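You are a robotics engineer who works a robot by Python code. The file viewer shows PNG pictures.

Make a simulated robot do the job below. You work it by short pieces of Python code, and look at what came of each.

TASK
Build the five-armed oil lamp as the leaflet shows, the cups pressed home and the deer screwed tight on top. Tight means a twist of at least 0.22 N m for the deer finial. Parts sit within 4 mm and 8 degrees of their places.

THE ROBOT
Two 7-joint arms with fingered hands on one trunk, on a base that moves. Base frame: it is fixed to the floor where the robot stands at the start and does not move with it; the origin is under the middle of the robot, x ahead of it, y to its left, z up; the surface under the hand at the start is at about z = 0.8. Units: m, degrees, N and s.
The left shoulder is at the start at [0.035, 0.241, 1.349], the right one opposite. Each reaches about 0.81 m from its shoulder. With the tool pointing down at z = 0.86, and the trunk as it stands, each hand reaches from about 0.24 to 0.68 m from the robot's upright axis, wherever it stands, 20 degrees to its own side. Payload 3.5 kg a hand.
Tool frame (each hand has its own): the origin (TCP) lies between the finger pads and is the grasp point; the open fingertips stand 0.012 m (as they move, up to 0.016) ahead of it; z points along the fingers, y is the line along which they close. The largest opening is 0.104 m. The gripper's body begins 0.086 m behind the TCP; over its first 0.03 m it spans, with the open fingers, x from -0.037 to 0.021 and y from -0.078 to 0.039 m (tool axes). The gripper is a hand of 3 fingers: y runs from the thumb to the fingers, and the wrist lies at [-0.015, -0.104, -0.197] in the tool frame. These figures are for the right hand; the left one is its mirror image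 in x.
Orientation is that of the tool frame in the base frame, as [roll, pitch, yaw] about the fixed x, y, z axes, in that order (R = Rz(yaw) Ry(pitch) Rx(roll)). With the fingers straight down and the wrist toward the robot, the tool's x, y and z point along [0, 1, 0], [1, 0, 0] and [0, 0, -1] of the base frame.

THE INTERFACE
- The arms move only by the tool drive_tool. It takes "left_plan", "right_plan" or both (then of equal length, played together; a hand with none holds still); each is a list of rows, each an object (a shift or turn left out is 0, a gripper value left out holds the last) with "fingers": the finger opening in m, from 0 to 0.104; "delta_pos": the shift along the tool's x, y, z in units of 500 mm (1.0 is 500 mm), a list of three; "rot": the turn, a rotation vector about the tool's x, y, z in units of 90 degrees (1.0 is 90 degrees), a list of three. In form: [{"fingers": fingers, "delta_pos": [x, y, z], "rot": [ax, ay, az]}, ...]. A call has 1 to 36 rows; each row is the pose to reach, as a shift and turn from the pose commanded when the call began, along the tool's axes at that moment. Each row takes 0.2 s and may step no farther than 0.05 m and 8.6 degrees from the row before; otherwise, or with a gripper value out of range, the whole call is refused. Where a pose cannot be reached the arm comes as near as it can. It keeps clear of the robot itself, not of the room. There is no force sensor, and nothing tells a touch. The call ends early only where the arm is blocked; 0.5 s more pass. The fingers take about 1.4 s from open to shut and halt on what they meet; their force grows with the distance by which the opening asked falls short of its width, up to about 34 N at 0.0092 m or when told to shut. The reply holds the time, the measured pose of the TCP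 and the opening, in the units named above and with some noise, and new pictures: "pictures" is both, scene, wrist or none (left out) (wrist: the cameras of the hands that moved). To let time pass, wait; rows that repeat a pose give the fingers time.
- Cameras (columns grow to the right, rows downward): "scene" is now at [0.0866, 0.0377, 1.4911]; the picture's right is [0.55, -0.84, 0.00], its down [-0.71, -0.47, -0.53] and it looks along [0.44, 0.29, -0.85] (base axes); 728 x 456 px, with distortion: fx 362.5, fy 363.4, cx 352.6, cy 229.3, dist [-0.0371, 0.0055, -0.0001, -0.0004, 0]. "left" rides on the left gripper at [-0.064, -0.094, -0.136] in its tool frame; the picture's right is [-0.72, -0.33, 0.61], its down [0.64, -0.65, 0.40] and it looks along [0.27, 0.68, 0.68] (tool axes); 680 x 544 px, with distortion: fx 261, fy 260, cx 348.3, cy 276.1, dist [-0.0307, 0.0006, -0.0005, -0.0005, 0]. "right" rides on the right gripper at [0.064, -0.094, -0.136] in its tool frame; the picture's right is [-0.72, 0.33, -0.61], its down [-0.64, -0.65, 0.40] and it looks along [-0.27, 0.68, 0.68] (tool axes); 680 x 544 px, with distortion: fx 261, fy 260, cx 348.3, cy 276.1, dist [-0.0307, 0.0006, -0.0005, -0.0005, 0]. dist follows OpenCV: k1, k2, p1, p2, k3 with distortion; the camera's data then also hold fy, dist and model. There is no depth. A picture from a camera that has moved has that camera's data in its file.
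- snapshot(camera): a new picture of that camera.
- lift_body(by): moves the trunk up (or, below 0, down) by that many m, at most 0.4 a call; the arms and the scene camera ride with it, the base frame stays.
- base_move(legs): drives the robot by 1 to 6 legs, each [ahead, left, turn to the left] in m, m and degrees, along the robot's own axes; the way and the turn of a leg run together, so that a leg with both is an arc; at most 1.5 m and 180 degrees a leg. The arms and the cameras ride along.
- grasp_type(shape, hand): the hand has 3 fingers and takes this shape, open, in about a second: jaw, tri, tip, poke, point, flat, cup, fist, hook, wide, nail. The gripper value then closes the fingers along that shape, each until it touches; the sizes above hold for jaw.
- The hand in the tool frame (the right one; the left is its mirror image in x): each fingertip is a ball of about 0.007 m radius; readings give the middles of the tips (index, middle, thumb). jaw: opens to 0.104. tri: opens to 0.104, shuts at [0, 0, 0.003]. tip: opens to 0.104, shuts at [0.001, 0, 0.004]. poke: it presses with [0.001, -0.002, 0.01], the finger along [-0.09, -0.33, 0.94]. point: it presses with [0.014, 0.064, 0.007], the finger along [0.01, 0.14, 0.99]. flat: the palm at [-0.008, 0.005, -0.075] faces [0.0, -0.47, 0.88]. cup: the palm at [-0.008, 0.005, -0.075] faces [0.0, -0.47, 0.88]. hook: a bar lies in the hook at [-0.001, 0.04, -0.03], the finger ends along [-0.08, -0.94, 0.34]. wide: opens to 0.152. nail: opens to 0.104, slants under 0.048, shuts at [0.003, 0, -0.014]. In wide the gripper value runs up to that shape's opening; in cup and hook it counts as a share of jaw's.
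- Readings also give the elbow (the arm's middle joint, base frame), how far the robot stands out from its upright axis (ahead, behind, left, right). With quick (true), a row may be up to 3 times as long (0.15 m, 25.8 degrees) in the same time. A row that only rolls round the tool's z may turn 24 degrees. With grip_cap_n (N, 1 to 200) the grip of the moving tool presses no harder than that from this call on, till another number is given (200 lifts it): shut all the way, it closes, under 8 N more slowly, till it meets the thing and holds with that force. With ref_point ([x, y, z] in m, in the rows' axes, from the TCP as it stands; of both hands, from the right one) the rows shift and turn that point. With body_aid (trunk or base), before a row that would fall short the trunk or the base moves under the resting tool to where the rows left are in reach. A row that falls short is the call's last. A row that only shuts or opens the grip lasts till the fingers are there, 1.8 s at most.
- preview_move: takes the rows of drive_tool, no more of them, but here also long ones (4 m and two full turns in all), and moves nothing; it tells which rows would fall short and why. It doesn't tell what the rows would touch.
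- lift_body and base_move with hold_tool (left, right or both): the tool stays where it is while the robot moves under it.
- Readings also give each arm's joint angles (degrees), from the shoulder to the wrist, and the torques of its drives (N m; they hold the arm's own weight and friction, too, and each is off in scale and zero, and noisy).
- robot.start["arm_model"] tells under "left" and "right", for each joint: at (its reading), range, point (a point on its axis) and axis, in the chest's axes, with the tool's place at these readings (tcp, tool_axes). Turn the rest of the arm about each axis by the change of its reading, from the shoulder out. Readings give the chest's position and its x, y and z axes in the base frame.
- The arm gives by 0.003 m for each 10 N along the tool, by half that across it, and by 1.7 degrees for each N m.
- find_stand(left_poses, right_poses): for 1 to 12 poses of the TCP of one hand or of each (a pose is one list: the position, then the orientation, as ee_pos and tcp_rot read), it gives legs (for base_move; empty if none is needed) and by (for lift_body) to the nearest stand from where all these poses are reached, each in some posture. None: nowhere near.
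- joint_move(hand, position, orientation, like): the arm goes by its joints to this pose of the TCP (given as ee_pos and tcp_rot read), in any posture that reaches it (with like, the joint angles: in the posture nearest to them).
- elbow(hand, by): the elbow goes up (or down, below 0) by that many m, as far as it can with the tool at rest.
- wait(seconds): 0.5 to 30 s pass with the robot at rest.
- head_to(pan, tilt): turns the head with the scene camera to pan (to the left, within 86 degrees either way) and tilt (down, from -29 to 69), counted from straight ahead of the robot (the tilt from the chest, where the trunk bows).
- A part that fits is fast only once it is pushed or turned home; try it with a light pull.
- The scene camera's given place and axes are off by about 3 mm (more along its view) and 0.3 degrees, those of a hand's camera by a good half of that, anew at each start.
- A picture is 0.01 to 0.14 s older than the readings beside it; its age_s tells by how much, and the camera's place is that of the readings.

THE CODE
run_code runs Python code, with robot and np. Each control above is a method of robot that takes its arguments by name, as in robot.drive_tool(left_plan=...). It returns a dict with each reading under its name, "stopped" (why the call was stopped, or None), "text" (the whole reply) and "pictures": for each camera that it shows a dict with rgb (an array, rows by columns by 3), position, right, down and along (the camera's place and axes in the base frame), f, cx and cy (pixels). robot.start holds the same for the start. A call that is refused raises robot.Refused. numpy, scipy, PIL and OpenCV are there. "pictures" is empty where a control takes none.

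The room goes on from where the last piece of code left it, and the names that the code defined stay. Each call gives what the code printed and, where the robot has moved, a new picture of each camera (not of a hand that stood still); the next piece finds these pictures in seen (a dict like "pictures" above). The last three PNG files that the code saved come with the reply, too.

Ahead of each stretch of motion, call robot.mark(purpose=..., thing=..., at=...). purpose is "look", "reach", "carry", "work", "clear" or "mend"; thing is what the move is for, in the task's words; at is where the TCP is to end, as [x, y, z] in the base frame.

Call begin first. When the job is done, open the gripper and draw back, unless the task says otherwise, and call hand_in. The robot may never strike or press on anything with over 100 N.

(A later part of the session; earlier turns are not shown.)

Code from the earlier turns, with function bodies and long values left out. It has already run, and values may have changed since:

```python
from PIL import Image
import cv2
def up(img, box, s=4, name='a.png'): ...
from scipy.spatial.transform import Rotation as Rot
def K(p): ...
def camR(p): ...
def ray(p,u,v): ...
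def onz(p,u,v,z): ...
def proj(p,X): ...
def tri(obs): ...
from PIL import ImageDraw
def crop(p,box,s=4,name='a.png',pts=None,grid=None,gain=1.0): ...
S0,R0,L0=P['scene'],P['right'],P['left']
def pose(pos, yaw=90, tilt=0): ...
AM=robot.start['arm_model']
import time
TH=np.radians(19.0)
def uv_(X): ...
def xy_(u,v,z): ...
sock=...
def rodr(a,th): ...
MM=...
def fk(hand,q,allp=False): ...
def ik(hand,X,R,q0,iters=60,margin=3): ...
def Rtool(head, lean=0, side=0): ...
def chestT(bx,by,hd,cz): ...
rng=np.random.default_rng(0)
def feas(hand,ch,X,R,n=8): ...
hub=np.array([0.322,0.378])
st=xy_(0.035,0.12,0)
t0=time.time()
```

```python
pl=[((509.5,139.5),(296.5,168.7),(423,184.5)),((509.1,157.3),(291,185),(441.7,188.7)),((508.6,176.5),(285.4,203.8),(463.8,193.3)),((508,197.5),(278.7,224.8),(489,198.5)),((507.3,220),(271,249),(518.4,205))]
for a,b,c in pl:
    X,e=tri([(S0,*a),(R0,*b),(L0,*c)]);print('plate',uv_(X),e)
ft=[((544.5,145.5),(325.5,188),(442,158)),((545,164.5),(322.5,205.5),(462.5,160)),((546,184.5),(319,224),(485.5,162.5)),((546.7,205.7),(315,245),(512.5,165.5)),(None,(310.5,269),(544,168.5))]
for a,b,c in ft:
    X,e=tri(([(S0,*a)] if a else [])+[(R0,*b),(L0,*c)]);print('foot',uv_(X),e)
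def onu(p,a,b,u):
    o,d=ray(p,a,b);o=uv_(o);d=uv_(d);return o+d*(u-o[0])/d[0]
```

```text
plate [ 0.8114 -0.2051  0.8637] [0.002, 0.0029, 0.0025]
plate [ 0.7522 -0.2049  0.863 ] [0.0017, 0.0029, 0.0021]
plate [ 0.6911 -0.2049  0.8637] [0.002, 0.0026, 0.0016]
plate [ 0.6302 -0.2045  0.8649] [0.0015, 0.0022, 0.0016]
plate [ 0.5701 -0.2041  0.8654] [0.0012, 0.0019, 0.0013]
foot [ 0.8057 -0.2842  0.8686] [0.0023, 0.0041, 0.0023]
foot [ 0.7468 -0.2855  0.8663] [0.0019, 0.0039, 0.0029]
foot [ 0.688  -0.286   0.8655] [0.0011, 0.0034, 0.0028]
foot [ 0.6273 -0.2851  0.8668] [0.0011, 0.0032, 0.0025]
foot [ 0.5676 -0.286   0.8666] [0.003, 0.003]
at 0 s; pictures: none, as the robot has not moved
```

```python
for q in [(508,197.5),(509,194.3),(507,202),(509,205.5),(514,207),(521,207),(526,204.5),(531,202),(535,201),(539,201),(543,203),(546.7,205.7)]: print(onu(S0,*q,0.629))
print()
for q in [(278.7,224.8),(280.8,221.3),(277,231),(280,236),(286,238.3),(292,238.7),(298,237.5),(304,236.5),(309,237.5),(312,241),(315,245)]: print(onu(R0,*q,0.629))
print()
for q in [(489,198.5),(487,196.5),(495,200.3),(499,196),(501,189),(502,181),(503,175),(506,170),(509,167.5),(512.5,165.5)]: print(onu(L0,*q,0.629))
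def marg(hand,q):
    rg=MM[hand]['rg']; return min((q-rg[:,0]).min(),(rg[:,1]-q).min())
def best(hand,ch,X,R,n=10):
    o=feas(hand,ch,X,R,n)
    if not o: return None
    return max(o,key=lambda q:marg(hand,q))
def wd(hand,ch,X,R):
    c,Rc=ch;Xc=Rc.T@(np.array(X)-c);Rr=Rc.T@R
    return np.linalg.norm(Xc+Rr@np.array([-0.015 if hand=='right' else 0.015,-0.1044,-0.1973])-MM[hand]['pt'][1])
for vv in (0.05,0.12,0.18):
  for hd in (35,45,55,65):
    st=xy_(0.035,vv,0)
    print(vv,hd,[[round(wd('right',chestT(st[0],st[1],hd,cz),xy_(u,-0.265,0.875),Rtool(19,ln)),3) for u,cz,ln in [(0.809,1.15,0),(0.809,1.2,20),(0.749,1.2,0),(0.629,1.35,0),(0.569,1.35,0)]]],
       [round(wd('right',chestT(st[0],st[1],hd,1.35),np.r_[hub+0.05*np.array([np.cos(np.radians(sh)),np.sin(np.radians(sh))]),0.96],Rtool(sh-90,0)),3) for sh in (102.5,30.5,-41.5,-113.5,174.5)])
```

```text
[ 0.629  -0.2026  0.8679]
[ 0.629  -0.2009  0.8787]
[ 0.629  -0.2059  0.8526]
[ 0.629  -0.2139  0.8423]
[ 0.629  -0.2255  0.8406]
[ 0.629  -0.2389  0.8453]
[ 0.629  -0.2452  0.8569]
[ 0.629  -0.2513  0.8681]
[ 0.629  -0.2573  0.8738]
[ 0.629  -0.2647  0.8763]
[ 0.629  -0.2746  0.8725]
[ 0.629  -0.2851  0.8663]

[ 0.629  -0.2046  0.8629]
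[ 0.629  -0.2036  0.874 ]
[ 0.629  -0.2094  0.8451]
[ 0.629  -0.2201  0.836 ]
[ 0.629  -0.2322  0.8381]
[ 0.629  -0.2419  0.8453]
[ 0.629  -0.2492  0.8566]
[ 0.629  -0.2567  0.8673]
[ 0.629  -0.2655  0.8715]
[ 0.629  -0.2753  0.8667]
[ 0.629  -0.2862  0.8604]

[ 0.629  -0.2037  0.869 ]
[ 0.629  -0.2011  0.8792]
[ 0.629  -0.2159  0.8464]
[ 0.629  -0.2293  0.8432]
[ 0.629  -0.2402  0.8525]
[ 0.629  -0.2491  0.8668]
[ 0.629  -0.2562  0.8764]
[ 0.629  -0.2673  0.8778]
[ 0.629  -0.2767  0.8741]
[ 0.629  -0.2871  0.8677]
0.05 35 [[np.float64(0.585), np.float64(0.548), np.float64(0.536), np.float64(0.49), np.float64(0.444)]] [np.float64(0.544), np.float64(0.644), np.float64(0.629), np.float64(0.514), np.float64(0.45)]
0.05 45 [[np.float64(0.553), np.float64(0.519), np.float64(0.506), np.float64(0.467), np.float64(0.423)]] [np.float64(0.513), np.float64(0.61), np.float64(0.591), np.float64(0.476), np.float64(0.417)]
0.05 55 [[np.float64(0.529), np.float64(0.497), np.float64(0.484), np.float64(0.451), np.float64(0.411)]] [np.float64(0.481), np.float64(0.573), np.float64(0.552), np.float64(0.438), np.float64(0.382)]
0.05 65 [[np.float64(0.514), np.float64(0.485), np.float64(0.471), np.float64(0.444), np.float64(0.407)]] [np.float64(0.446), np.float64(0.535), np.float64(0.512), np.float64(0.4), np.float64(0.348)]
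0.12 35 [[np.float64(0.602), np.float64(0.566), np.float64(0.555), np.float64(0.51), np.float64(0.466)]] [np.float64(0.484), np.float64(0.587), np.float64(0.581), np.float64(0.472), np.float64(0.399)]
0.12 45 [[np.float64(0.574), np.float64(0.541), np.float64(0.528), np.float64(0.491), np.float64(0.449)]] [np.float64(0.453), np.float64(0.552), np.float64(0.543), np.float64(0.434), np.float64(0.365)]
0.12 55 [[np.float64(0.554), np.float64(0.523), np.float64(0.511), np.float64(0.48), np.float64(0.442)]] [np.float64(0.42), np.float64(0.515), np.float64(0.503), np.float64(0.396), np.float64(0.331)]
0.12 65 [[np.float64(0.544), np.float64(0.516), np.float64(0.503), np.float64(0.478), np.float64(0.444)]] [np.float64(0.386), np.float64(0.477), np.float64(0.465), np.float64(0.361), np.float64(0.298)]
0.18 35 [[np.float64(0.622), np.float64(0.588), np.float64(0.577), np.float64(0.534), np.float64(0.492)]] [np.float64(0.436), np.float64(0.541), np.float64(0.544), np.float64(0.442), np.float64(0.36)]
0.18 45 [[np.float64(0.597), np.float64(0.566), np.float64(0.554), np.float64(0.518), np.float64(0.479)]] [np.float64(0.404), np.float64(0.505), np.float64(0.506), np.float64(0.404), np.float64(0.326)]
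0.18 55 [[np.float64(0.581), np.float64(0.552), np.float64(0.54), np.float64(0.511), np.float64(0.475)]] [np.float64(0.371), np.float64(0.468), np.float64(0.467), np.float64(0.368), np.float64(0.293)]
0.18 65 [[np.float64(0.575), np.float64(0.548), np.float64(0.536), np.float64(0.513), np.float64(0.481)]] [np.float64(0.338), np.float64(0.43), np.float64(0.429), np.float64(0.335), np.float64(0.263)]
at 0 s; pictures: none, as the robot has not moved
```

```python
robot.mark(purpose='look',thing='the room left of the robot and the leaflet',at=[0.3882,0.2419,1.1967])
r=robot.head_to(pan=75,tilt=35)
S1=r['pictures']['scene']; print(r['text'])
```

```text
time: 1.5
left_ee_pos: [0.3882, 0.2419, 1.1967]
left_tcp_rot: [180.0, 0.0, 89.9]
left_width: 0.1038
left_shape: jaw
left_fingertips: [[-0.0064, 0.0581, 0.0034], [0.0109, 0.0595, 0.0034], [0.0, -0.0592, 0.0021]]
left_joint angles: [45.2, 45.6, -21.7, 139.9, 50.4, -115.0, 51.9]
left_joint torques: [10.07, 5.35, 3.64, 1.15, -0.3, 0.38, -0.02]
left_elbow: [0.2058, 0.4471, 1.2065]
right_ee_pos: [0.4016, -0.0794, 1.098]
right_tcp_rot: [180.0, 0.1, 90.1]
right_width: 0.1039
right_shape: jaw
right_fingertips: [[0.0062, 0.0574, 0.0031], [-0.012, 0.0593, 0.0038], [0.0, -0.059, 0.0018]]
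right_joint angles: [22.6, -3.9, -30.8, 128.3, -13.0, -115.1, 23.3]
right_joint torques: [7.8, -2.7, 1.64, 3.03, -0.13, 0.78, -0.08]
right_elbow: [0.1629, -0.2057, 1.0776]
trunk travel left (down, up): [-0.444, 0.31]
robot x, y, heading: [-0.0024, -0.0007, -0.4]
stands out: [0.478, 0.24, 0.522, 0.299]
chest position: [0.0152, 0.0001, 1.3503]
chest axes: [[0.9991, 0.0, -0.0413], [0.0, 1.0, 0.0], [0.0413, 0.0, 0.9991]]
head pan, tilt: [75.0, 35.1]
at 1 s; pictures: scene
```

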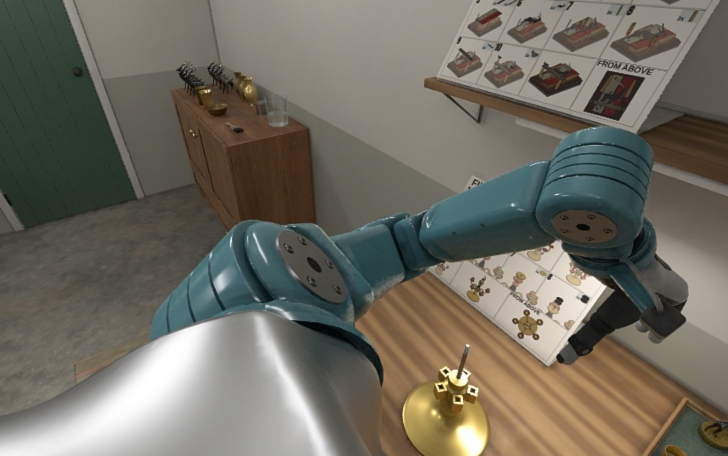

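```python
robot.mark(purpose='reach',thing='the stand for the lamp and the tray of parts',at=[0.289,0.408,1.098])
r=robot.base_move(legs=[[-0.006,0.125,0],[0,0,55]])
print(r['text']); S2=r['pictures']['scene']
r=robot.head_to(pan=-22,tilt=52); S3=r['pictures']['scene']
R3=robot.snapshot(camera='right')['pictures']['right']; L3=robot.snapshot(camera='left')['pictures']['left']
print({k:S3[k] for k in('position','right','down','along')})
```

```text
time: 5.0
left_ee_pos: [0.0211, 0.5833, 1.1964]
left_tcp_rot: [179.9, 0.1, 144.7]
left_width: 0.1038
left_shape: jaw
left_fingertips: [[-0.0064, 0.0581, 0.0034], [0.0109, 0.0595, 0.0034], [0.0, -0.0592, 0.0021]]
left_joint angles: [45.1, 45.7, -21.7, 139.9, 50.4, -114.9, 51.9]
left_joint torques: [10.46, 5.52, 3.32, 1.09, -0.31, 0.3, -0.02]
left_elbow: [-0.2545, 0.5522, 1.2076]
right_ee_pos: [0.2907, 0.4084, 1.0984]
right_tcp_rot: [-180.0, 0.0, 144.7]
right_width: 0.1039
right_shape: jaw
right_fingertips: [[0.0062, 0.0574, 0.0031], [-0.012, 0.0593, 0.0038], [0.0, -0.059, 0.0018]]
right_joint angles: [22.6, -3.9, -30.8, 128.3, -13.0, -115.1, 23.3]
right_joint torques: [7.24, -2.59, 1.7, 3.3, -0.09, 0.84, -0.07]
right_elbow: [0.2548, 0.1415, 1.0784]
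trunk travel left (down, up): [-0.444, 0.31]
robot x, y, heading: [-0.0053, 0.127, 54.6]
stands out: [0.478, 0.24, 0.522, 0.298]
chest position: [0.0013, 0.1387, 1.351]
chest axes: [[0.5774, 0.8155, -0.0412], [-0.8162, 0.5778, -0.0003], [0.0235, 0.0338, 0.9992]]
head pan, tilt: [75.0, 35.1]
{'position': array([0.0738, 0.191 , 1.4989]), 'right': array([ 0.5403, -0.8415,  0.    ]), 'down': array([-0.6635, -0.426 , -0.6151]), 'along': array([ 0.5176,  0.3323, -0.7885])}
at 7 s; pictures: scene, right, left
```

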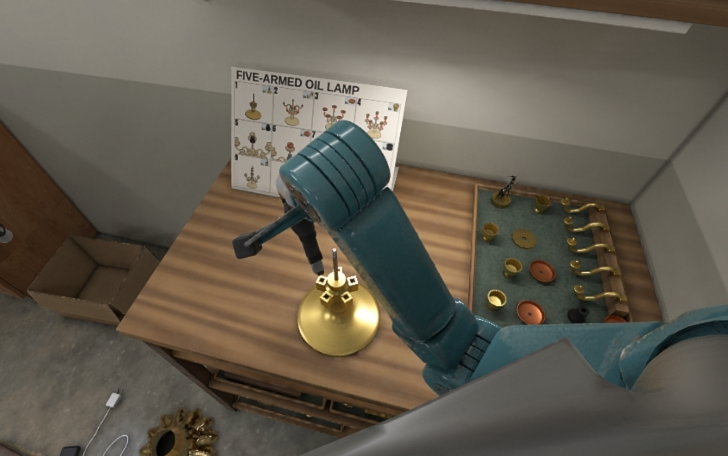

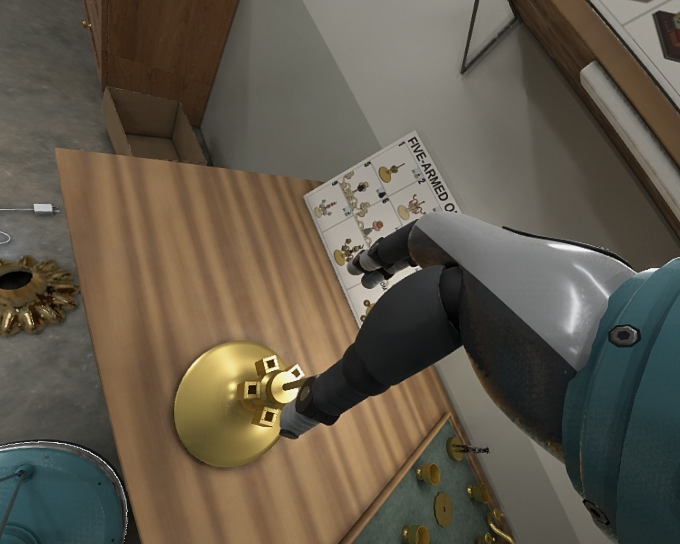

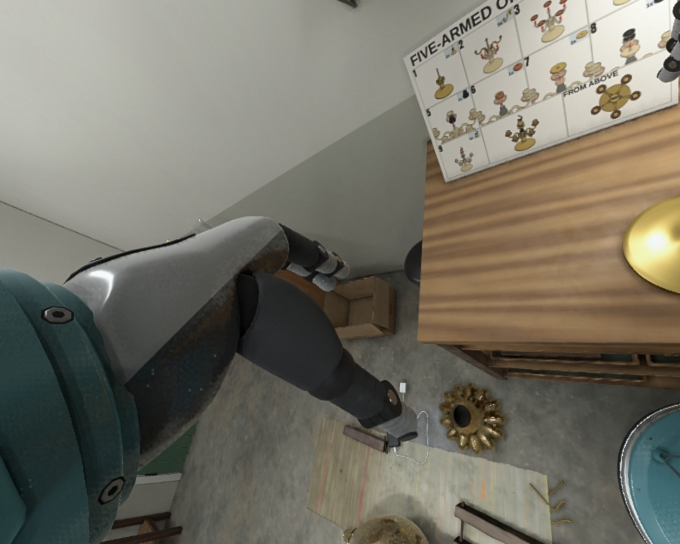

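```python
def snap(cam,n=1):
    ps=[robot.snapshot(camera=cam)['pictures'][cam] for _ in range(n)]
    p=dict(ps[-1]); p['rgb']=np.mean([q['rgb'] for q in ps],axis=0).round().astype(np.uint8); p['f32']=np.mean([q['rgb'] for q in ps],axis=0).astype(np.float32)
    for k in('position','right','down','along'): p[k]=np.mean([q[k] for q in ps],axis=0)
    return p
L3=snap('left',6);R3=snap('right',6);S3=snap('scene',6)
tl=tri([(S3,231.5,67.5),(L3,403.5,57),(R3,415,131)]); bl=tri([(S3,231.5,189),(L3,445,181),(R3,304,197)]); print(uv_(tl[0]),tl[1],uv_(bl[0]),bl[1])
br=tri([(S0,335,154),(L3,676,103),(S1,551,366)]);print(uv_(br[0]),br[1])
def rect(p,o,ex,ey,W,H):
    gx,gy=np.meshgrid(np.linspace(0,1,W),np.linspace(0,1,H)); X=o+gx[...,None]*ex+gy[...,None]*ey
    c=(X-p['position'])@camR(p); x=c[...,0]/c[...,2];y=c[...,1]/c[...,2];r2=x*x+y*y;d=p['dist']
    f=1+d[0]*r2+d[1]*r2*r2; xd=x*f+2*d[2]*x*y+d[3]*(r2+2*x*x); yd=y*f+d[2]*(r2+2*y*y)+2*d[3]*x*y
    return cv2.remap(p['rgb'],(xd*p['f']+p['cx']).astype(np.float32),(yd*p['fy']+p['cy']).astype(np.float32),cv2.INTER_CUBIC)
LO,LX,LY=tl[0],br[0]-bl[0],bl[0]-tl[0]
Image.fromarray(rect(L3,LO,LX,LY,1400,1100)).save('a.png')
Image.fromarray(rect(S3,LO,LX,LY,1400,1100)).save('b.png')
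```

```text
[0.8611 0.6284 1.0658] [0.0004, 0.0018, 0.0022] [0.7148 0.631  0.8044] [0.0009, 0.0021, 0.0018]
[0.714  0.2115 0.8065] [0.0008, 0.0037, 0.0044]
at 7 s; pictures: a.png, b.png
```

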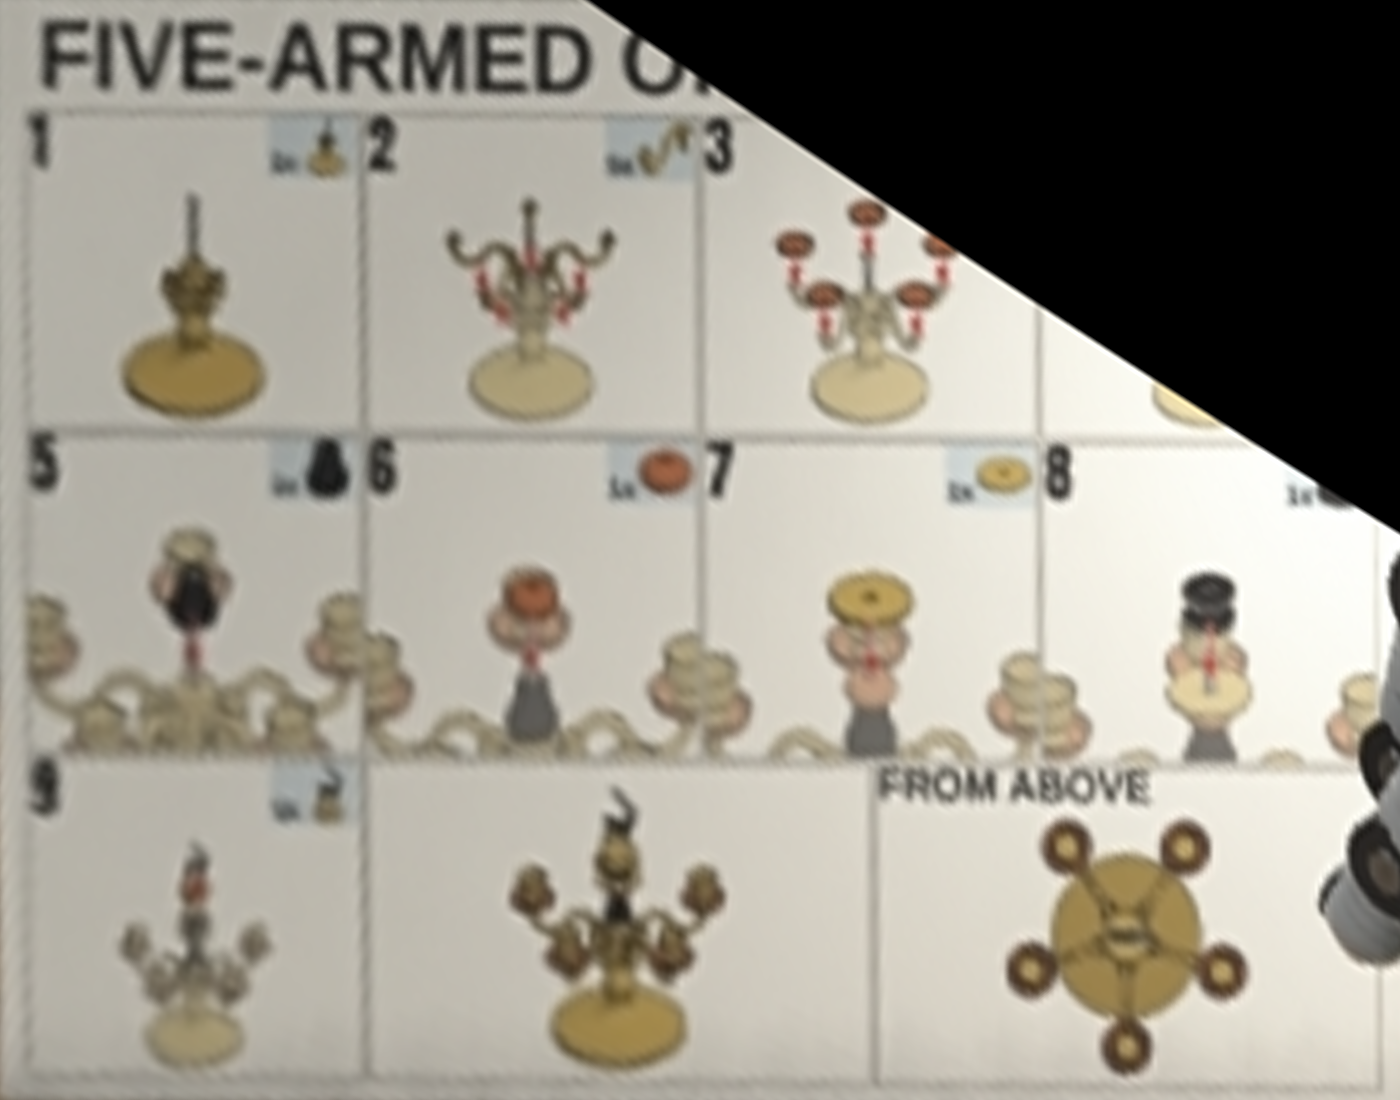

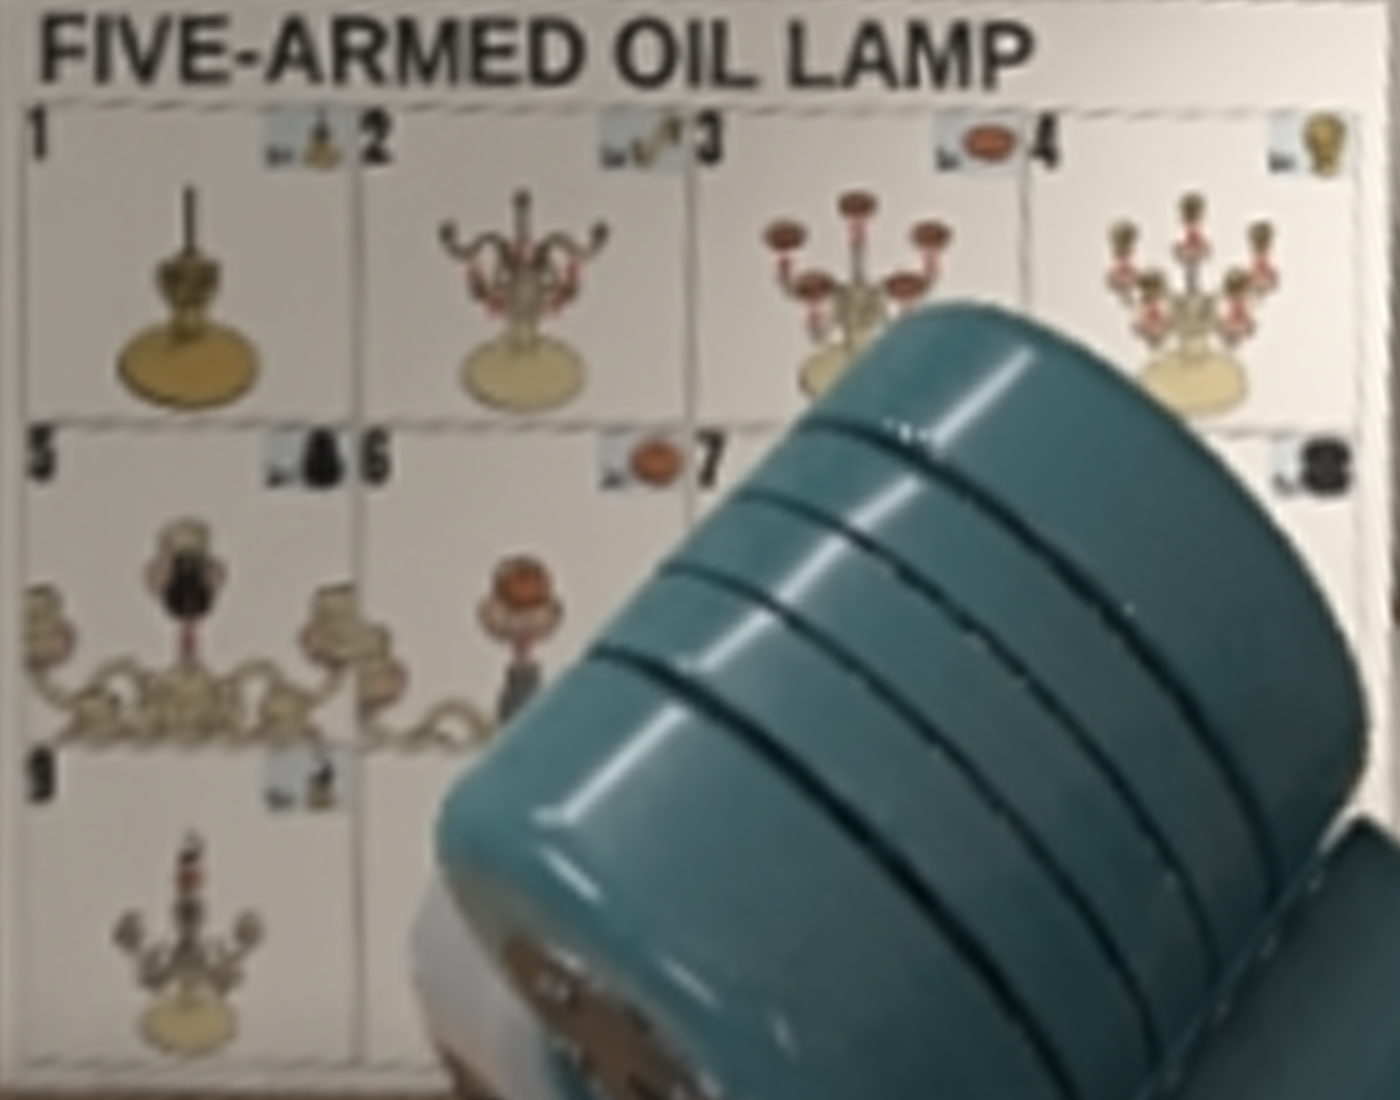

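```python
last=r
def meas(hand,r=None):
    r=r or last
    return np.array(r[hand+'_ee_pos']),Rot.from_euler('xyz',r[hand+'_tcp_rot'],degrees=True).as_matrix()
def chest(r=None):
    r=r or last
    return np.array(r['chest position']),Rot.from_matrix(np.array(r['chest axes']).T).as_matrix()
CAM={}
for h,p in(('right',R0),('left',L0)):
    X,R=meas(h,robot.start); CAM[h]=(R.T@(p['position']-X),R.T@camR(p)); print(h,CAM[h])
def camat(hand,X,R):
    p=dict(R0 if hand=='right' else L0); t,Q=CAM[hand]; M=R@Q
    p.update(position=X+R@t,right=M[:,0],down=M[:,1],along=M[:,2]); return p
hubz=np.r_[hub,0.95]
c0,Rc0=chest()
chs=[(c0+np.array([0,0,dz]),Rc0) for dz in(-0.1,0,0.1)]
# rough spheres of the left hand (tool frame)
sphL=[([0,0,0],0.02),([0,0.03,-0.04],0.03),([0,-0.03,-0.04],0.025),([0.005,-0.01,-0.09],0.05),([0.01,-0.06,-0.14],0.05),([0.015,-0.104,-0.197],0.055),([-0.064,-0.094,-0.136],0.025)]
res=[]
for az in range(110,161,10):
 for rr in (0.21,0.23,0.25):
  for zc in (1.03,1.06):
   for ln in (0,15,30):
    for sd in (-30,-15,0,15):
     for off in (15,25,35,45):
        cpos=np.r_[hub+rr*np.array([np.cos(np.radians(az)),np.sin(np.radians(az))]),zc]
        R=Rtool(az-180+off,ln,sd); X=cpos-R@CAM['left'][0]
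        cl=min(np.linalg.norm((X+R@np.array(s))[:2]-hub)-q for s,q in sphL)
        p=camat('left',X,R)
        pts=np.array([hubz,np.r_[hub,1.08]]+[np.r_[hub+0.11*np.array([np.cos(np.radians(a)),np.sin(np.radians(a))]),0.95] for a in (102.5,30.5,-41.5,-113.5,174.5)])
        if ((pts-cpos)@p['along']).min()<0.03: continue
        uv=proj(p,pts)
        ok=((uv[:,0]>370)|(uv[:,1]<190))&(uv[:,0]<665)&(uv[:,1]>15)&(uv[:,1]<530)
        if not ok[:2].all() or cl<0.165: continue
        d=np.linalg.norm(proj(p,[hubz+[0,0,0.001]])[0]-uv[0])
        res.append((ok.sum(),round(d,2),round(cl,3),az,rr,zc,ln,sd,off,uv[0].round(),X,R))
res.sort(key=lambda t:(-t[0],-t[1])); print(len(res))
k=0
for t in res[:150]:
    qs=[best('left',ch,t[-2],t[-1],3) for ch in chs]
    if all(q is not None for q in qs):
        print(t[:10],[round(marg('left',q)) for q in qs]);k+=1
        if k>25:break
```

```text
right (array([ 0.0651, -0.0933, -0.1352]), array([[-0.722 , -0.6385, -0.2667],
       [ 0.3246, -0.6529,  0.6842],
       [-0.611 ,  0.4075,  0.6787]]))
left (array([-0.064 , -0.094 , -0.1374]), array([[-0.7201,  0.6395,  0.2695],
       [-0.3247, -0.6537,  0.6834],
       [ 0.6132,  0.4046,  0.6784]]))
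12
(np.int64(5), np.float64(1.18), np.float64(0.174), 140, 0.25, 1.06, 30, -15, 35, array([586., 215.])) [51, 45, 31]
(np.int64(5), np.float64(1.18), np.float64(0.174), 150, 0.25, 1.06, 30, -15, 35, array([586., 215.])) [43, 58, 9]
(np.int64(5), np.float64(1.18), np.float64(0.174), 160, 0.25, 1.06, 30, -15, 35, array([586., 215.])) [29, 44, 54]
(np.int64(4), np.float64(1.26), np.float64(0.178), 160, 0.25, 1.06, 30, -30, 45, array([626., 272.])) [29, 45, 52]
at 7 s; pictures: none, as the robot has not moved
```

```python
for i in range(3):
    rr_=robot.snapshot(camera='right'); print(rr_.keys() if i==0 else '', rr_['pictures']['right']['position'],rr_['pictures']['right']['along'])
print(rr_['text'])
for h,p in(('right',R3),('left',L3)):
    X,R=meas(h); print(h,R.T@(p['position']-X),R.T@camR(p))
res=[]
for az in (130,140,150):
 for rr in (0.21,0.23,0.25):
  for zc in (1.03,1.06):
   for ln in (15,30,45,60):
    for sd in (-45,-30,-15,0,15,30):
     for off in (15,25,35,45,55,65,75):
        cpos=np.r_[hub+rr*np.array([np.cos(np.radians(az)),np.sin(np.radians(az))]),zc]
        R=Rtool(az-180+off,ln,sd); X=cpos-R@CAM['left'][0]
        cl=min(np.linalg.norm((X+R@np.array(s))[:2]-hub)-q for s,q in sphL)
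        p=camat('left',X,R)
        pts=np.array([hubz,np.r_[hub,1.05]]+[np.r_[hub+0.11*np.array([np.cos(np.radians(a)),np.sin(np.radians(a))]),0.95] for a in (102.5,30.5,-41.5,-113.5,174.5)])
        if ((pts-cpos)@p['along']).min()<0.03: continue
        uv=proj(p,pts)
        ok=((uv[:,0]>370)|(uv[:,1]<190))&(uv[:,0]<665)&(uv[:,1]>15)&(uv[:,1]<530)
        if not ok[:2].all() or cl<0.16: continue
        d=np.linalg.norm(proj(p,[hubz+[0,0,0.001]])[0]-uv[0])
        res.append((int(ok.sum()),round(float(d),2),round(float(cl),3),az,rr,zc,ln,sd,off,uv[0].round(),X,R))
res.sort(key=lambda t:(-t[0],-t[1])); print(len(res))
k=0
for t in res[:150]:
    if t[3]!=140: continue
    qs=[best('left',ch,t[-2],t[-1],3) for ch in chs]
    if all(q is not None for q in qs):
        print(t[:11],[round(marg('left',q)) for q in qs]);k+=1
        if k>25:break
```

```text
dict_keys(['stopped', 'text', 'taken', 'pictures']) [0.1847 0.3699 1.2328] [ 0.6144  0.4025 -0.6786]
 [0.1847 0.3699 1.2328] [ 0.6144  0.4025 -0.6786]
 [0.1847 0.3699 1.2328] [ 0.6144  0.4025 -0.6786]
taken
right [ 0.0651 -0.0927 -0.1344] [[-0.7183 -0.6412 -0.27  ]
 [ 0.326  -0.6531  0.6835]
 [-0.6146  0.403   0.6781]]
left [-0.0626 -0.0956 -0.1355] [[-0.7189  0.6408  0.2692]
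 [-0.3267 -0.6534  0.6828]
 [ 0.6135  0.4029  0.6791]]
57
(5, 1.71, 0.165, 140, 0.25, 1.06, 45, 30, 35, array([652.,  60.]), array([0.2996, 0.5949, 1.0654])) [45, 56, 10]
(5, 1.66, 0.168, 140, 0.23, 1.03, 45, 0, 35, array([664., 178.]), array([0.3144, 0.5753, 0.9993])) [53, 27, 24]
(5, 1.28, 0.183, 140, 0.25, 1.06, 30, 0, 35, array([607., 148.]), array([0.2856, 0.5893, 0.988 ])) [52, 51, 5]
(5, 1.18, 0.174, 140, 0.25, 1.06, 30, -15, 35, array([586., 215.]), array([0.2838, 0.5686, 0.9739])) [53, 45, 31]
at 7 s; pictures: none, as the robot has not moved
```

```python
from scipy.spatial.transform import Slerp
from scipy.ndimage import gaussian_filter1d
cmd={h:meas(h) for h in('left','right')}
cmd['right']=(cmd['right'][0],Rtool(54.7)); cmd['left']=(cmd['left'][0],Rtool(54.7))
fing={'left':0.104,'right':0.104}
LOG=[]
def dense(hand,wps,smooth=0.5):
    Ps=[cmd[hand][0]];Rs=[cmd[hand][1]];Fs=[fing[hand]]
    for w in wps:
        Ps.append(np.array(w[0],float) if w[0] is not None else Ps[-1]);Rs.append(w[1] if len(w)>1 and w[1] is not None else Rs[-1]);Fs.append(w[2] if len(w)>2 and w[2] is not None else Fs[-1])
    P=[];Q=[];F=[]
    for i in range(len(Ps)-1):
        rv=Rot.from_matrix(Rs[i+1]@Rs[i].T).as_rotvec()
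        L=max(np.linalg.norm(Ps[i+1]-Ps[i])/0.05,np.degrees(np.linalg.norm(rv))/8.6,1e-3); n=max(2,int(L*20))
        for t in np.linspace(0,1,n,endpoint=False):
            P.append(Ps[i]+t*(Ps[i+1]-Ps[i]));Q.append((Rot.from_rotvec(rv*t)*Rot.from_matrix(Rs[i])).as_quat());F.append(Fs[i]+t*(Fs[i+1]-Fs[i]))
    P.append(Ps[-1]);Q.append(Rot.from_matrix(Rs[-1]).as_quat());F.append(Fs[-1])
    P=np.array(P);Q=np.array(Q);F=np.array(F)
    for i in range(1,len(Q)):
        if Q[i]@Q[i-1]<0:Q[i]*=-1
    if smooth and len(wps)>1:
        k=int(smooth*20*4)+1
        def sm(A):
            B=np.pad(A,((k,k),(0,0)),mode='reflect',reflect_type='odd'); return gaussian_filter1d(B,smooth*20,axis=0)[k:-k]
        P=sm(P);Q=sm(Q)
    RR=Rot.from_quat(Q)
    ds=np.maximum(np.linalg.norm(np.diff(P,axis=0),axis=1)/0.05,np.degrees((RR[1:]*RR[:-1].inv()).magnitude())/8.6)+1e-9
    return np.r_[0,np.cumsum(ds)],P,RR,F
def profile(N,ramp=2.5):
    t=np.arange(N)+0.5; v=np.minimum(1,np.minimum(t,N-t)/ramp+0.05); return np.cumsum(v)/v.sum()
def plan(paths,speed=0.9,N=None,smooth=0.5):
    D={h:dense(h,w,smooth) for h,w in paths.items()}; L=max(d[0][-1] for d in D.values())
    if N is None:
        N=1
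        while np.diff(np.r_[0,profile(N)]).max()*L>speed: N+=1
    out={}
    for h,(s,P,RR,F) in D.items():
        ss=np.clip(profile(N)*s[-1],0,s[-1]); sl=Slerp(s,RR)
        out[h]=[(np.array([np.interp(x,s,P[:,k]) for k in range(3)]),sl([x])[0].as_matrix(),float(np.interp(x,s,F))) for x in ss]
    return out
def rows_(hand,poses):
    X0,R0_=cmd[hand]
    return [dict(fingers=float(np.clip(f,0,0.104)),delta_pos=(R0_.T@(X-X0)/0.5).tolist(),rot=(Rot.from_matrix(R0_.T@R).as_rotvec()/(np.pi/2)).tolist()) for X,R,f in poses]
def status(hands=('right',)):
    for h in hands:
        X,R=meas(h); print(h,'pos',X,'meas-cmd mm',(1000*(X-cmd[h][0])).round(1),'rot',np.degrees(Rot.from_matrix(R@cmd[h][1].T).as_rotvec()).round(2),'w',last[h+'_width'],'q',last[h+'_joint angles'],'tq',last[h+'_joint torques'],'elbow',last[h+'_elbow'])
    print('t',last['time'],'chest',last['chest position'],'stopped',last['stopped'])
def play(pl,quiet=False,**kw):
    global last
    N=len(next(iter(pl.values())));i=0
    while i<N:
        n=min(36,N-i)
        # keep each call's turn under 170 degrees
        while max(np.degrees(Rot.from_matrix(cmd[h][1].T@p[1]).magnitude()) for h in pl for p in pl[h][i:i+n])>172: n-=1
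        r=robot.drive_tool(**{h+'_plan':rows_(h,pl[h][i:i+n]) for h in pl},**kw); last=r
        for h in pl: cmd[h]=pl[h][i+n-1][:2]; fing[h]=pl[h][i+n-1][2]
        LOG.append(({h:cmd[h] for h in cmd},{k:v for k,v in r.items() if k!='pictures'}))
        i+=n
        extra=[l for l in r['text'].split('\n') if l.split(':')[0] not in r]
        if extra: print('NOTE',extra)
        if r['stopped']: print('STOPPED',r['stopped']); break
    if not quiet: status(tuple(pl))
    return last
def prev(pl):
    N=len(next(iter(pl.values()))); idx=np.unique(np.linspace(0,N-1,min(N,36)).round().astype(int))
    r=robot.preview_move(**{h+'_plan':rows_(h,[pl[h][i] for i in idx]) for h in pl}); print(N,'rows;',r['text']); return r
def simq(hand,poses,q0=None,ch=None):
    c,Rc=ch or chest(); q=np.array(q0 if q0 is not None else last[hand+'_joint angles'],float); out=[]
    for X,R,f in poses:
        q,e=ik(hand,Rc.T@(X-c),Rc.T@R,q,margin=0); el=c+Rc@fk(hand,q,True)[2][3]; out.append((q.copy(),e,el))
    return out
az=140;cpos=np.r_[hub+0.235*np.array([np.cos(np.radians(az)),np.sin(np.radians(az))]),1.05]
RL=Rtool(az-180+32,30,0); XL=cpos-RL@CAM['left'][0]
print(XL,[round(np.linalg.norm((XL+RL@np.array(s))[:2]-hub)-q,3) for s,q in sphL],proj(camat('left',XL,RL),[hubz,np.r_[hub,1.05]]))
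pl=plan({'left':[([0.14,0.60,1.13],Rtool(25,15),0.06),(XL,RL,0.012)],
         'right':[([0.39,0.29,1.10],Rtool(45),0.09),(xy_(0.56,-0.22,1.0),Rtool(22),0.04),(xy_(0.569,-0.255,0.93),Rtool(19),0.032)]})
prev(pl)
for h in pl:
    for q,e,el in simq(h,pl[h])[::3]: print(h,q.round(0),round(e,4),uv_(el))
```

```text
[0.2995 0.5715 0.978 ] [np.float64(0.175), np.float64(0.163), np.float64(0.186), np.float64(0.169), np.float64(0.212), np.float64(0.258), np.float64(0.209)] [[582.6067 155.7905]
 [504.0863  26.374 ]]
16 rows; right hand would fall short: row 3, 4, 5, 6, 7, 8, 9, 10, 11, 12, 13, 14, 15, 16 (row 3: the arm would meet the robot's body; short by 0.043 m and 3.0 degrees; another posture of the arm reaches the last pose; with body_aid the robot looks for a place from which the rows are in reach)
left fingertips at the last pose, as now bent (base frame): [[0.35, 0.558, 1.005], [0.354, 0.575, 1.005], [0.25, 0.578, 0.948]]
right fingertips at the last pose, as now bent (base frame): [[0.674, -0.031, 0.927], [0.68, -0.047, 0.926], [0.565, -0.075, 0.928]]
left [  44.   46.  -22.  140.   49. -113.   51.] 0 [-0.0634  0.6032  1.2053]
left [ 39.  44. -26. 136.  43. -96.  40.] 0 [-0.0694  0.591   1.1844]
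left [ 35.  41. -30. 128.  40. -76.  25.] 0 [-0.0679  0.5763  1.164 ]
left [ 32.  36. -36. 113.  44. -55.   7.] 0 [-0.0524  0.5555  1.1412]
left [ 37.  29. -46.  91.  65. -36. -23.] 0 [-0.0125  0.5402  1.1345]
left [ 40.  20. -48.  72.  90. -35. -58.] 0 [0.031  0.5151 1.1299]
right [  21.   -5.  -28.  130.  -15. -115.   20.] 0 [0.2768 0.0474 1.074 ]
right [  12.  -11.   -4.  144.  -19. -115.   -3.] 0 [0.2293 0.0403 1.0632]
right [   8.   -5.   25.  144.    0. -113.  -11.] 0.0154 [ 0.241  -0.0114  1.0525]
right [  -1.    1.   51.  139.   19. -102.  -16.] 0 [ 0.22   -0.0756  1.0484]
right [ -3.   9.  66. 119.  27. -92. -23.] 0 [ 0.2351 -0.1232  1.0571]
right [ -3.  10.  70. 103.  28. -78. -29.] 0 [ 0.2336 -0.1277  1.058 ]
at 7 s; pictures: scene
```

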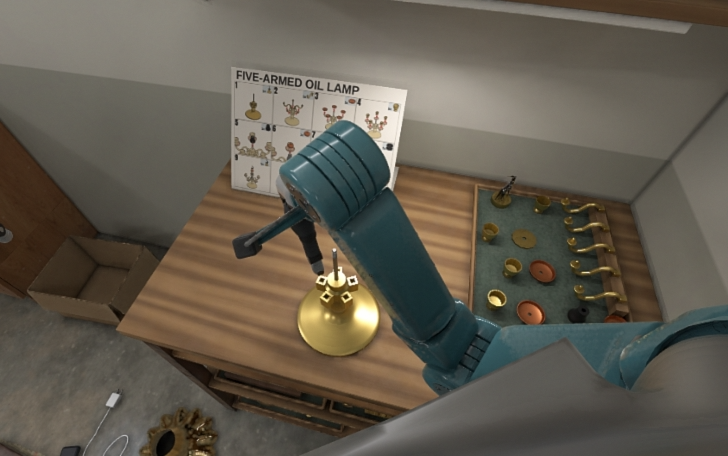

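```python
pl=plan({'left':[([0.14,0.60,1.13],Rtool(25,15),0.06),(XL,RL,0.012)],
         'right':[([0.42,0.40,1.10],Rtool(52),0.09),([0.56,0.27,1.05],Rtool(42),0.07),([0.63,0.08,0.99],Rtool(27),0.045),(xy_(0.569,-0.255,0.93),Rtool(19),0.032)]})
prev(pl)
for h in ['right']:
    for q,e,el in simq(h,pl[h])[::2]: print(h,q.round(0),round(e,4),uv_(el))
```

```text
18 rows; every row is in reach
left fingertips at the last pose, as now bent (base frame): [[0.35, 0.558, 1.005], [0.354, 0.575, 1.005], [0.25, 0.578, 0.948]]
right fingertips at the last pose, as now bent (base frame): [[0.674, -0.031, 0.927], [0.68, -0.047, 0.926], [0.565, -0.075, 0.928]]
right [  23.   -3.  -29.  128.  -12. -115.   23.] 0 [0.2903 0.0463 1.0776]
right [  25.    2.  -18.  125.   -4. -111.   18.] 0 [0.3193 0.0296 1.0828]
right [  24.    8.   -6.  122.    4. -107.   13.] 0 [ 0.3383 -0.0065  1.083 ]
right [  18.   14.    6.  122.   10. -101.    9.] 0 [ 0.3346 -0.0551  1.0771]
right [ 11.  19.  17. 119.  16. -95.   6.] 0 [ 0.3233 -0.098   1.0756]
right [  2.  21.  29. 119.  21. -90.   3.] 0 [ 0.2927 -0.1366  1.0729]
right [ -5.  21.  41. 114.  25. -83.  -2.] 0 [ 0.2664 -0.1642  1.0754]
right [-13.  19.  51. 110.  30. -76.  -7.] 0 [ 0.2288 -0.1828  1.0774]
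right [-18.  17.  58. 104.  35. -69. -13.] 0 [ 0.2017 -0.1937  1.0817]
at 7 s; pictures: scene
```

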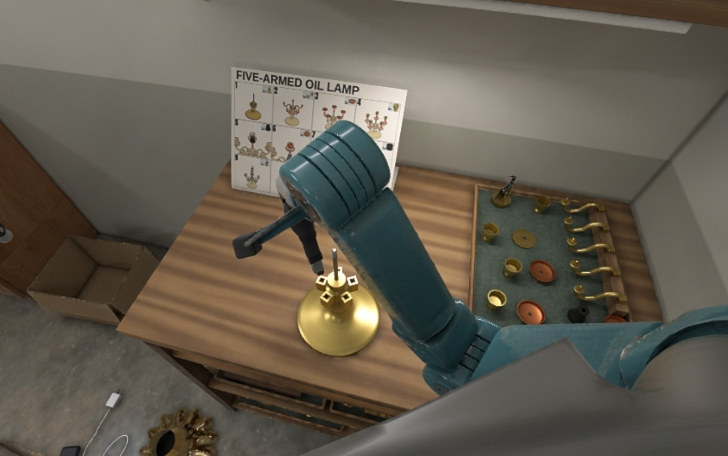

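```python
robot.mark(purpose='reach',thing='the first lamp arm in the rack',at=xy_(0.569,-0.255,0.93).tolist())
play(pl)
R4=snap('right',4);L4=snap('left',6);S4=snap('scene',4)
crop(R4,(230,220,430,420),5,'a.png',grid=10,gain=1.3)
crop(L4,(480,10,680,300),4,'b.png',grid=10)
```

```text
left pos [0.3003 0.5704 0.9779] meas-cmd mm [ 0.8 -1.1 -0.1] rot [-0.04 -0.3  -0.  ] w 0.0117 q [41.5, 21.4, -52.1, 72.2, 93.3, -32.0, -57.3] tq [13.55, 0.95, 3.73, 4.03, 0.36, 0.46, 0.02] elbow [-0.1414, 0.5029, 1.1371]
right pos [ 0.6219 -0.0565  0.9301] meas-cmd mm [ 0.9 -0.6  0.1] rot [ 0.19  0.06 -0.1 ] w 0.0336 q [-30.7, 25.0, 51.3, 103.0, 41.4, -59.1, -1.0] tq [-0.95, 9.02, 5.03, 3.85, 0.04, 0.73, -0.05] elbow [0.2546, -0.1757, 1.1177]
t 11.4 chest [0.0017, 0.1386, 1.3511] stopped None
at 11 s; pictures: scene, right, left, a.png, b.png
```

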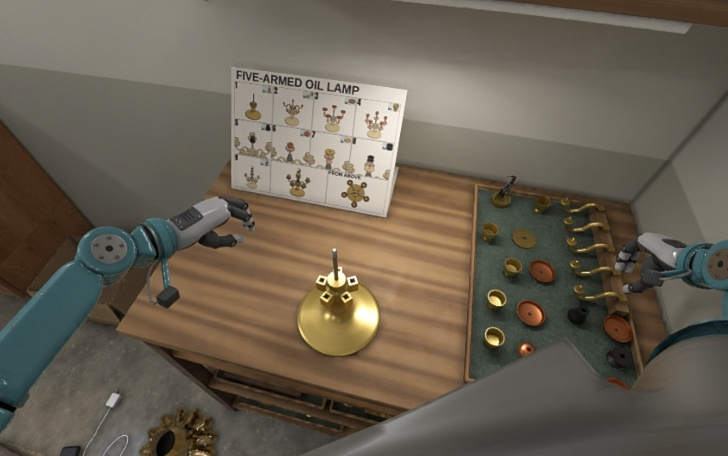

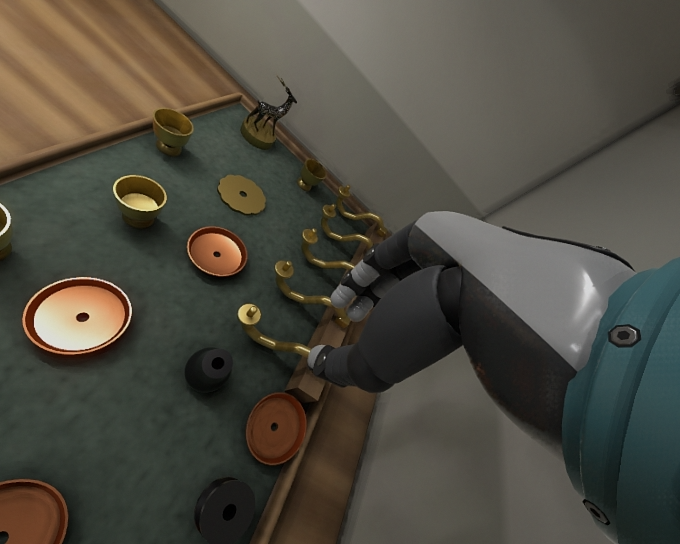

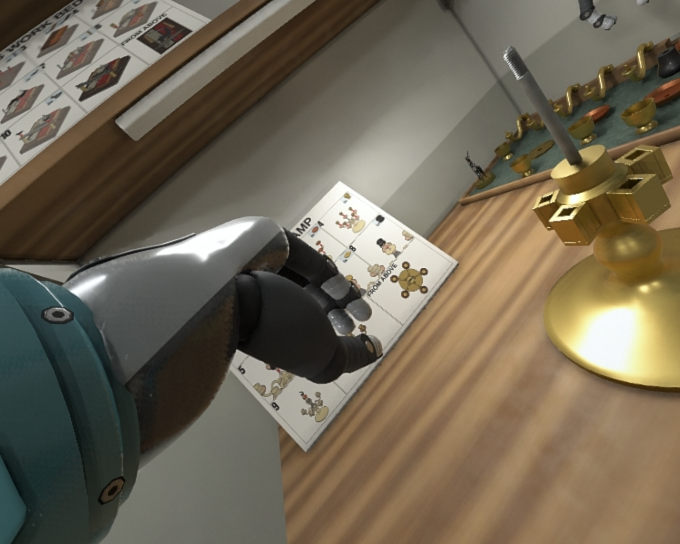

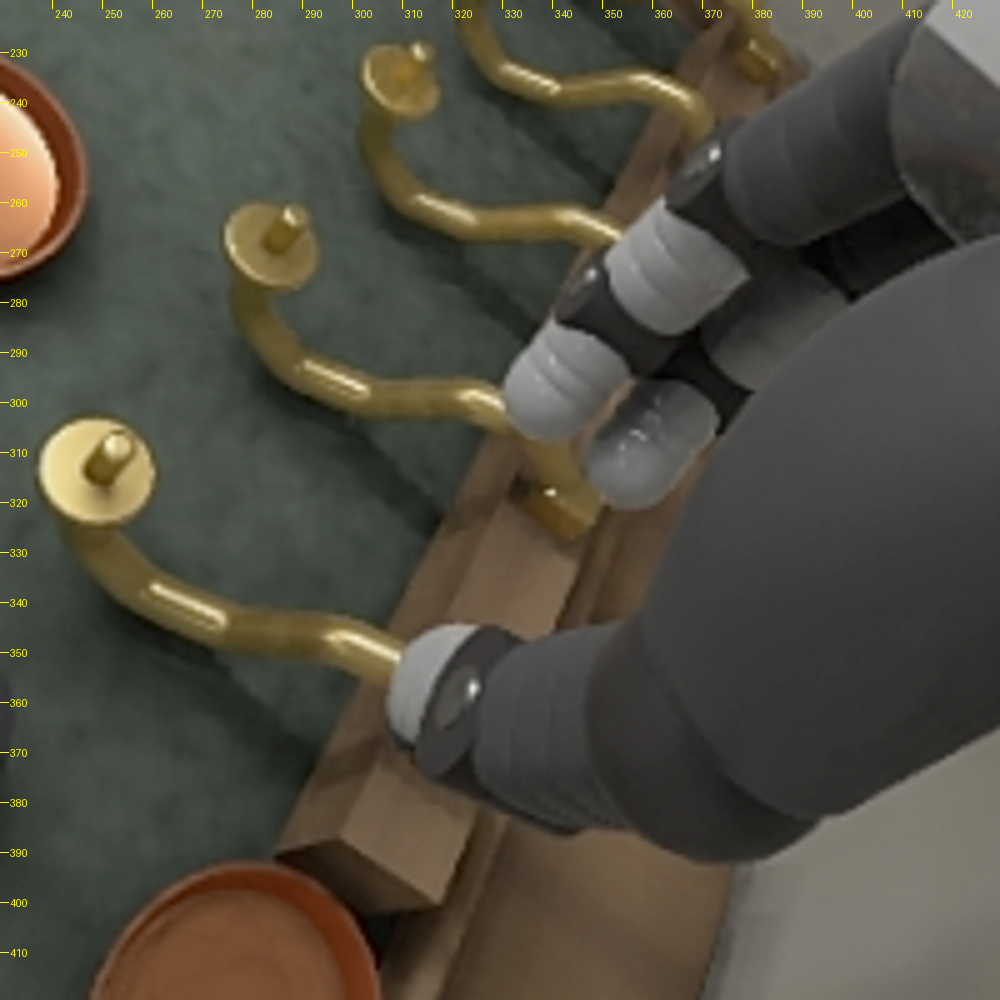

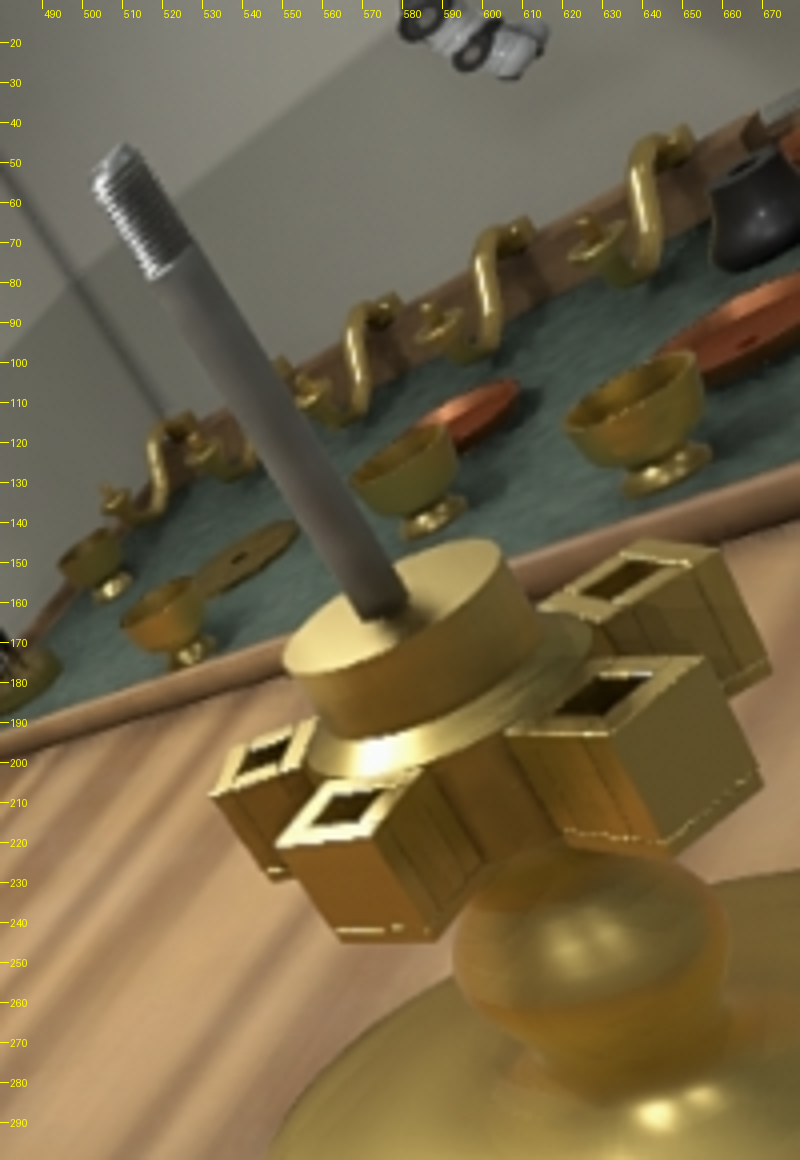

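```python
def gray(p): return (p.get('f32') if p.get('f32') is not None else p['rgb'].astype(np.float32))@np.array([.4,.4,.2],np.float32)
def blob(p,u,v,rad,sign=-1):
    g=gray(p)
    for _ in range(4):
        s=8; n=int(rad*s); xs=np.arange(-n,n+1)/s; gx,gy=np.meshgrid(xs,xs)
        w=cv2.remap(g,(u+gx).astype(np.float32),(v+gy).astype(np.float32),cv2.INTER_CUBIC)*sign
        rr=np.hypot(gx,gy); bg=np.median(w[(rr>rad*.8)&(rr<=rad)]); pk=w[rr<rad*.7].max()
        m=np.clip((w-bg)/(pk-bg+1e-6)-0.3,0,0.4)*(rr<=rad)
        u+=(m*gx).sum()/m.sum();v+=(m*gy).sum()/m.sum()
    return u,v
def vcam(p,X,mmpp=0.1,W=900,H=900,upv=(0,0,1)):
    d=np.array(X)-p['position'];L=np.linalg.norm(d);d/=L
    rt=np.cross(d,upv);rt/=np.linalg.norm(rt);dn=np.cross(d,rt)
    return dict(position=p['position'],right=rt,down=dn,along=d,f=L*1000/mmpp,fy=L*1000/mmpp,cx=W/2,cy=H/2,dist=np.zeros(5),W=W,H=H)
def pj(p,X):
    c=(np.asarray(X)-p['position'])@camR(p); x=c[...,0]/c[...,2];y=c[...,1]/c[...,2];r2=x*x+y*y;d=p['dist']
    f=1+d[0]*r2+d[1]*r2*r2; xd=x*f+2*d[2]*x*y+d[3]*(r2+2*x*x); yd=y*f+d[2]*(r2+2*y*y)+2*d[3]*x*y
    return np.stack([xd*p['f']+p['cx'],yd*p['fy']+p['cy']],-1)
def view(p,X,mmpp=0.1,W=900,H=900,name='a.png',lines=(),pts=(),gain=1.0,upv=(0,0,1),grid=100):
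    v=vcam(p,X,mmpp,W,H,upv); gx,gy=np.meshgrid(np.arange(W),np.arange(H))
    D=v['position']+v['along']+((gx-v['cx'])/v['f'])[...,None]*v['right']+((gy-v['cy'])/v['f'])[...,None]*v['down']
    m=pj(p,D).astype(np.float32); src=p.get('f32') if p.get('f32') is not None else p['rgb'].astype(np.float32)
    img=np.clip(cv2.remap(src,m[...,0],m[...,1],cv2.INTER_CUBIC),0,255); img=(255*(img/255)**(1/gain)).astype(np.uint8)
    v['rgb']=img; im=Image.fromarray(img);dr=ImageDraw.Draw(im)
    if grid:
        for x in range(grid,W,grid): dr.line([x,0,x,8],fill=(255,255,0));dr.text((x+2,8),str(x),fill=(255,255,0))
        for y in range(grid,H,grid): dr.line([0,y,8,y],fill=(255,255,0));dr.text((10,y-5),str(y),fill=(255,255,0))
    for l in lines:
        col=(0,255,255)
        if isinstance(l,tuple): l,col=l
        dr.line([tuple(q) for q in pj(v,np.array(l))],fill=col,width=1)
    for q in pts:
        a,b=pj(v,np.array(q)); dr.ellipse([a-2,b-2,a+2,b+2],fill=(255,0,255))
    if name: im.save(name)
    v['im']=im
    return v
def v2p(v,p,a,b):
    o,d=ray(v,a,b); return pj(p,o+d)
def sheet(ims,name='a.png',cols=2):
    w=max(i.width for i in ims);h=max(i.height for i in ims);rows=(len(ims)+cols-1)//cols
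    S=Image.new('RGB',(w*cols,h*rows))
    for k,i in enumerate(ims): S.paste(i,((k%cols)*w,(k//cols)*h))
    S.save(name)
PICS={'S0':S0,'S1':S1,'S4':S4,'L0':L0,'L4':L4,'R0':R0,'R3':R3,'R4':R4}
feat={'d1':onz(S0,477,206,.83),'d2':np.array([0.5217,0.0545,0.8344]),'d3':np.array([0.4406,-0.0346,0.8339]),'d4':onz(S0,528,315,.832),'d5':onz(S0,540,258,.832),'disc':np.array([0.7033,0.1192,0.8298])}
ims=[]
for nm in('S0','S4','L0','R0','R4'):
    p=PICS[nm]
    for k,X in feat.items():
        u,v=pj(p,X); u0,v0=int(u),int(v)
        ims.append(crop(p,(u0-10,v0-10,u0+10,v0+10),9,None,pts=[(u,v)],grid=5))
sheet(ims,'a.png',6)
VL4=view(L4,hubz+[0,0,-0.005],0.09,1000,800,'b.png')
VR3=view(R3,hubz+[0,0,-0.005],0.1,900,900,'c.png')
```

```text
at 11 s; pictures: a.png, b.png, c.png
```

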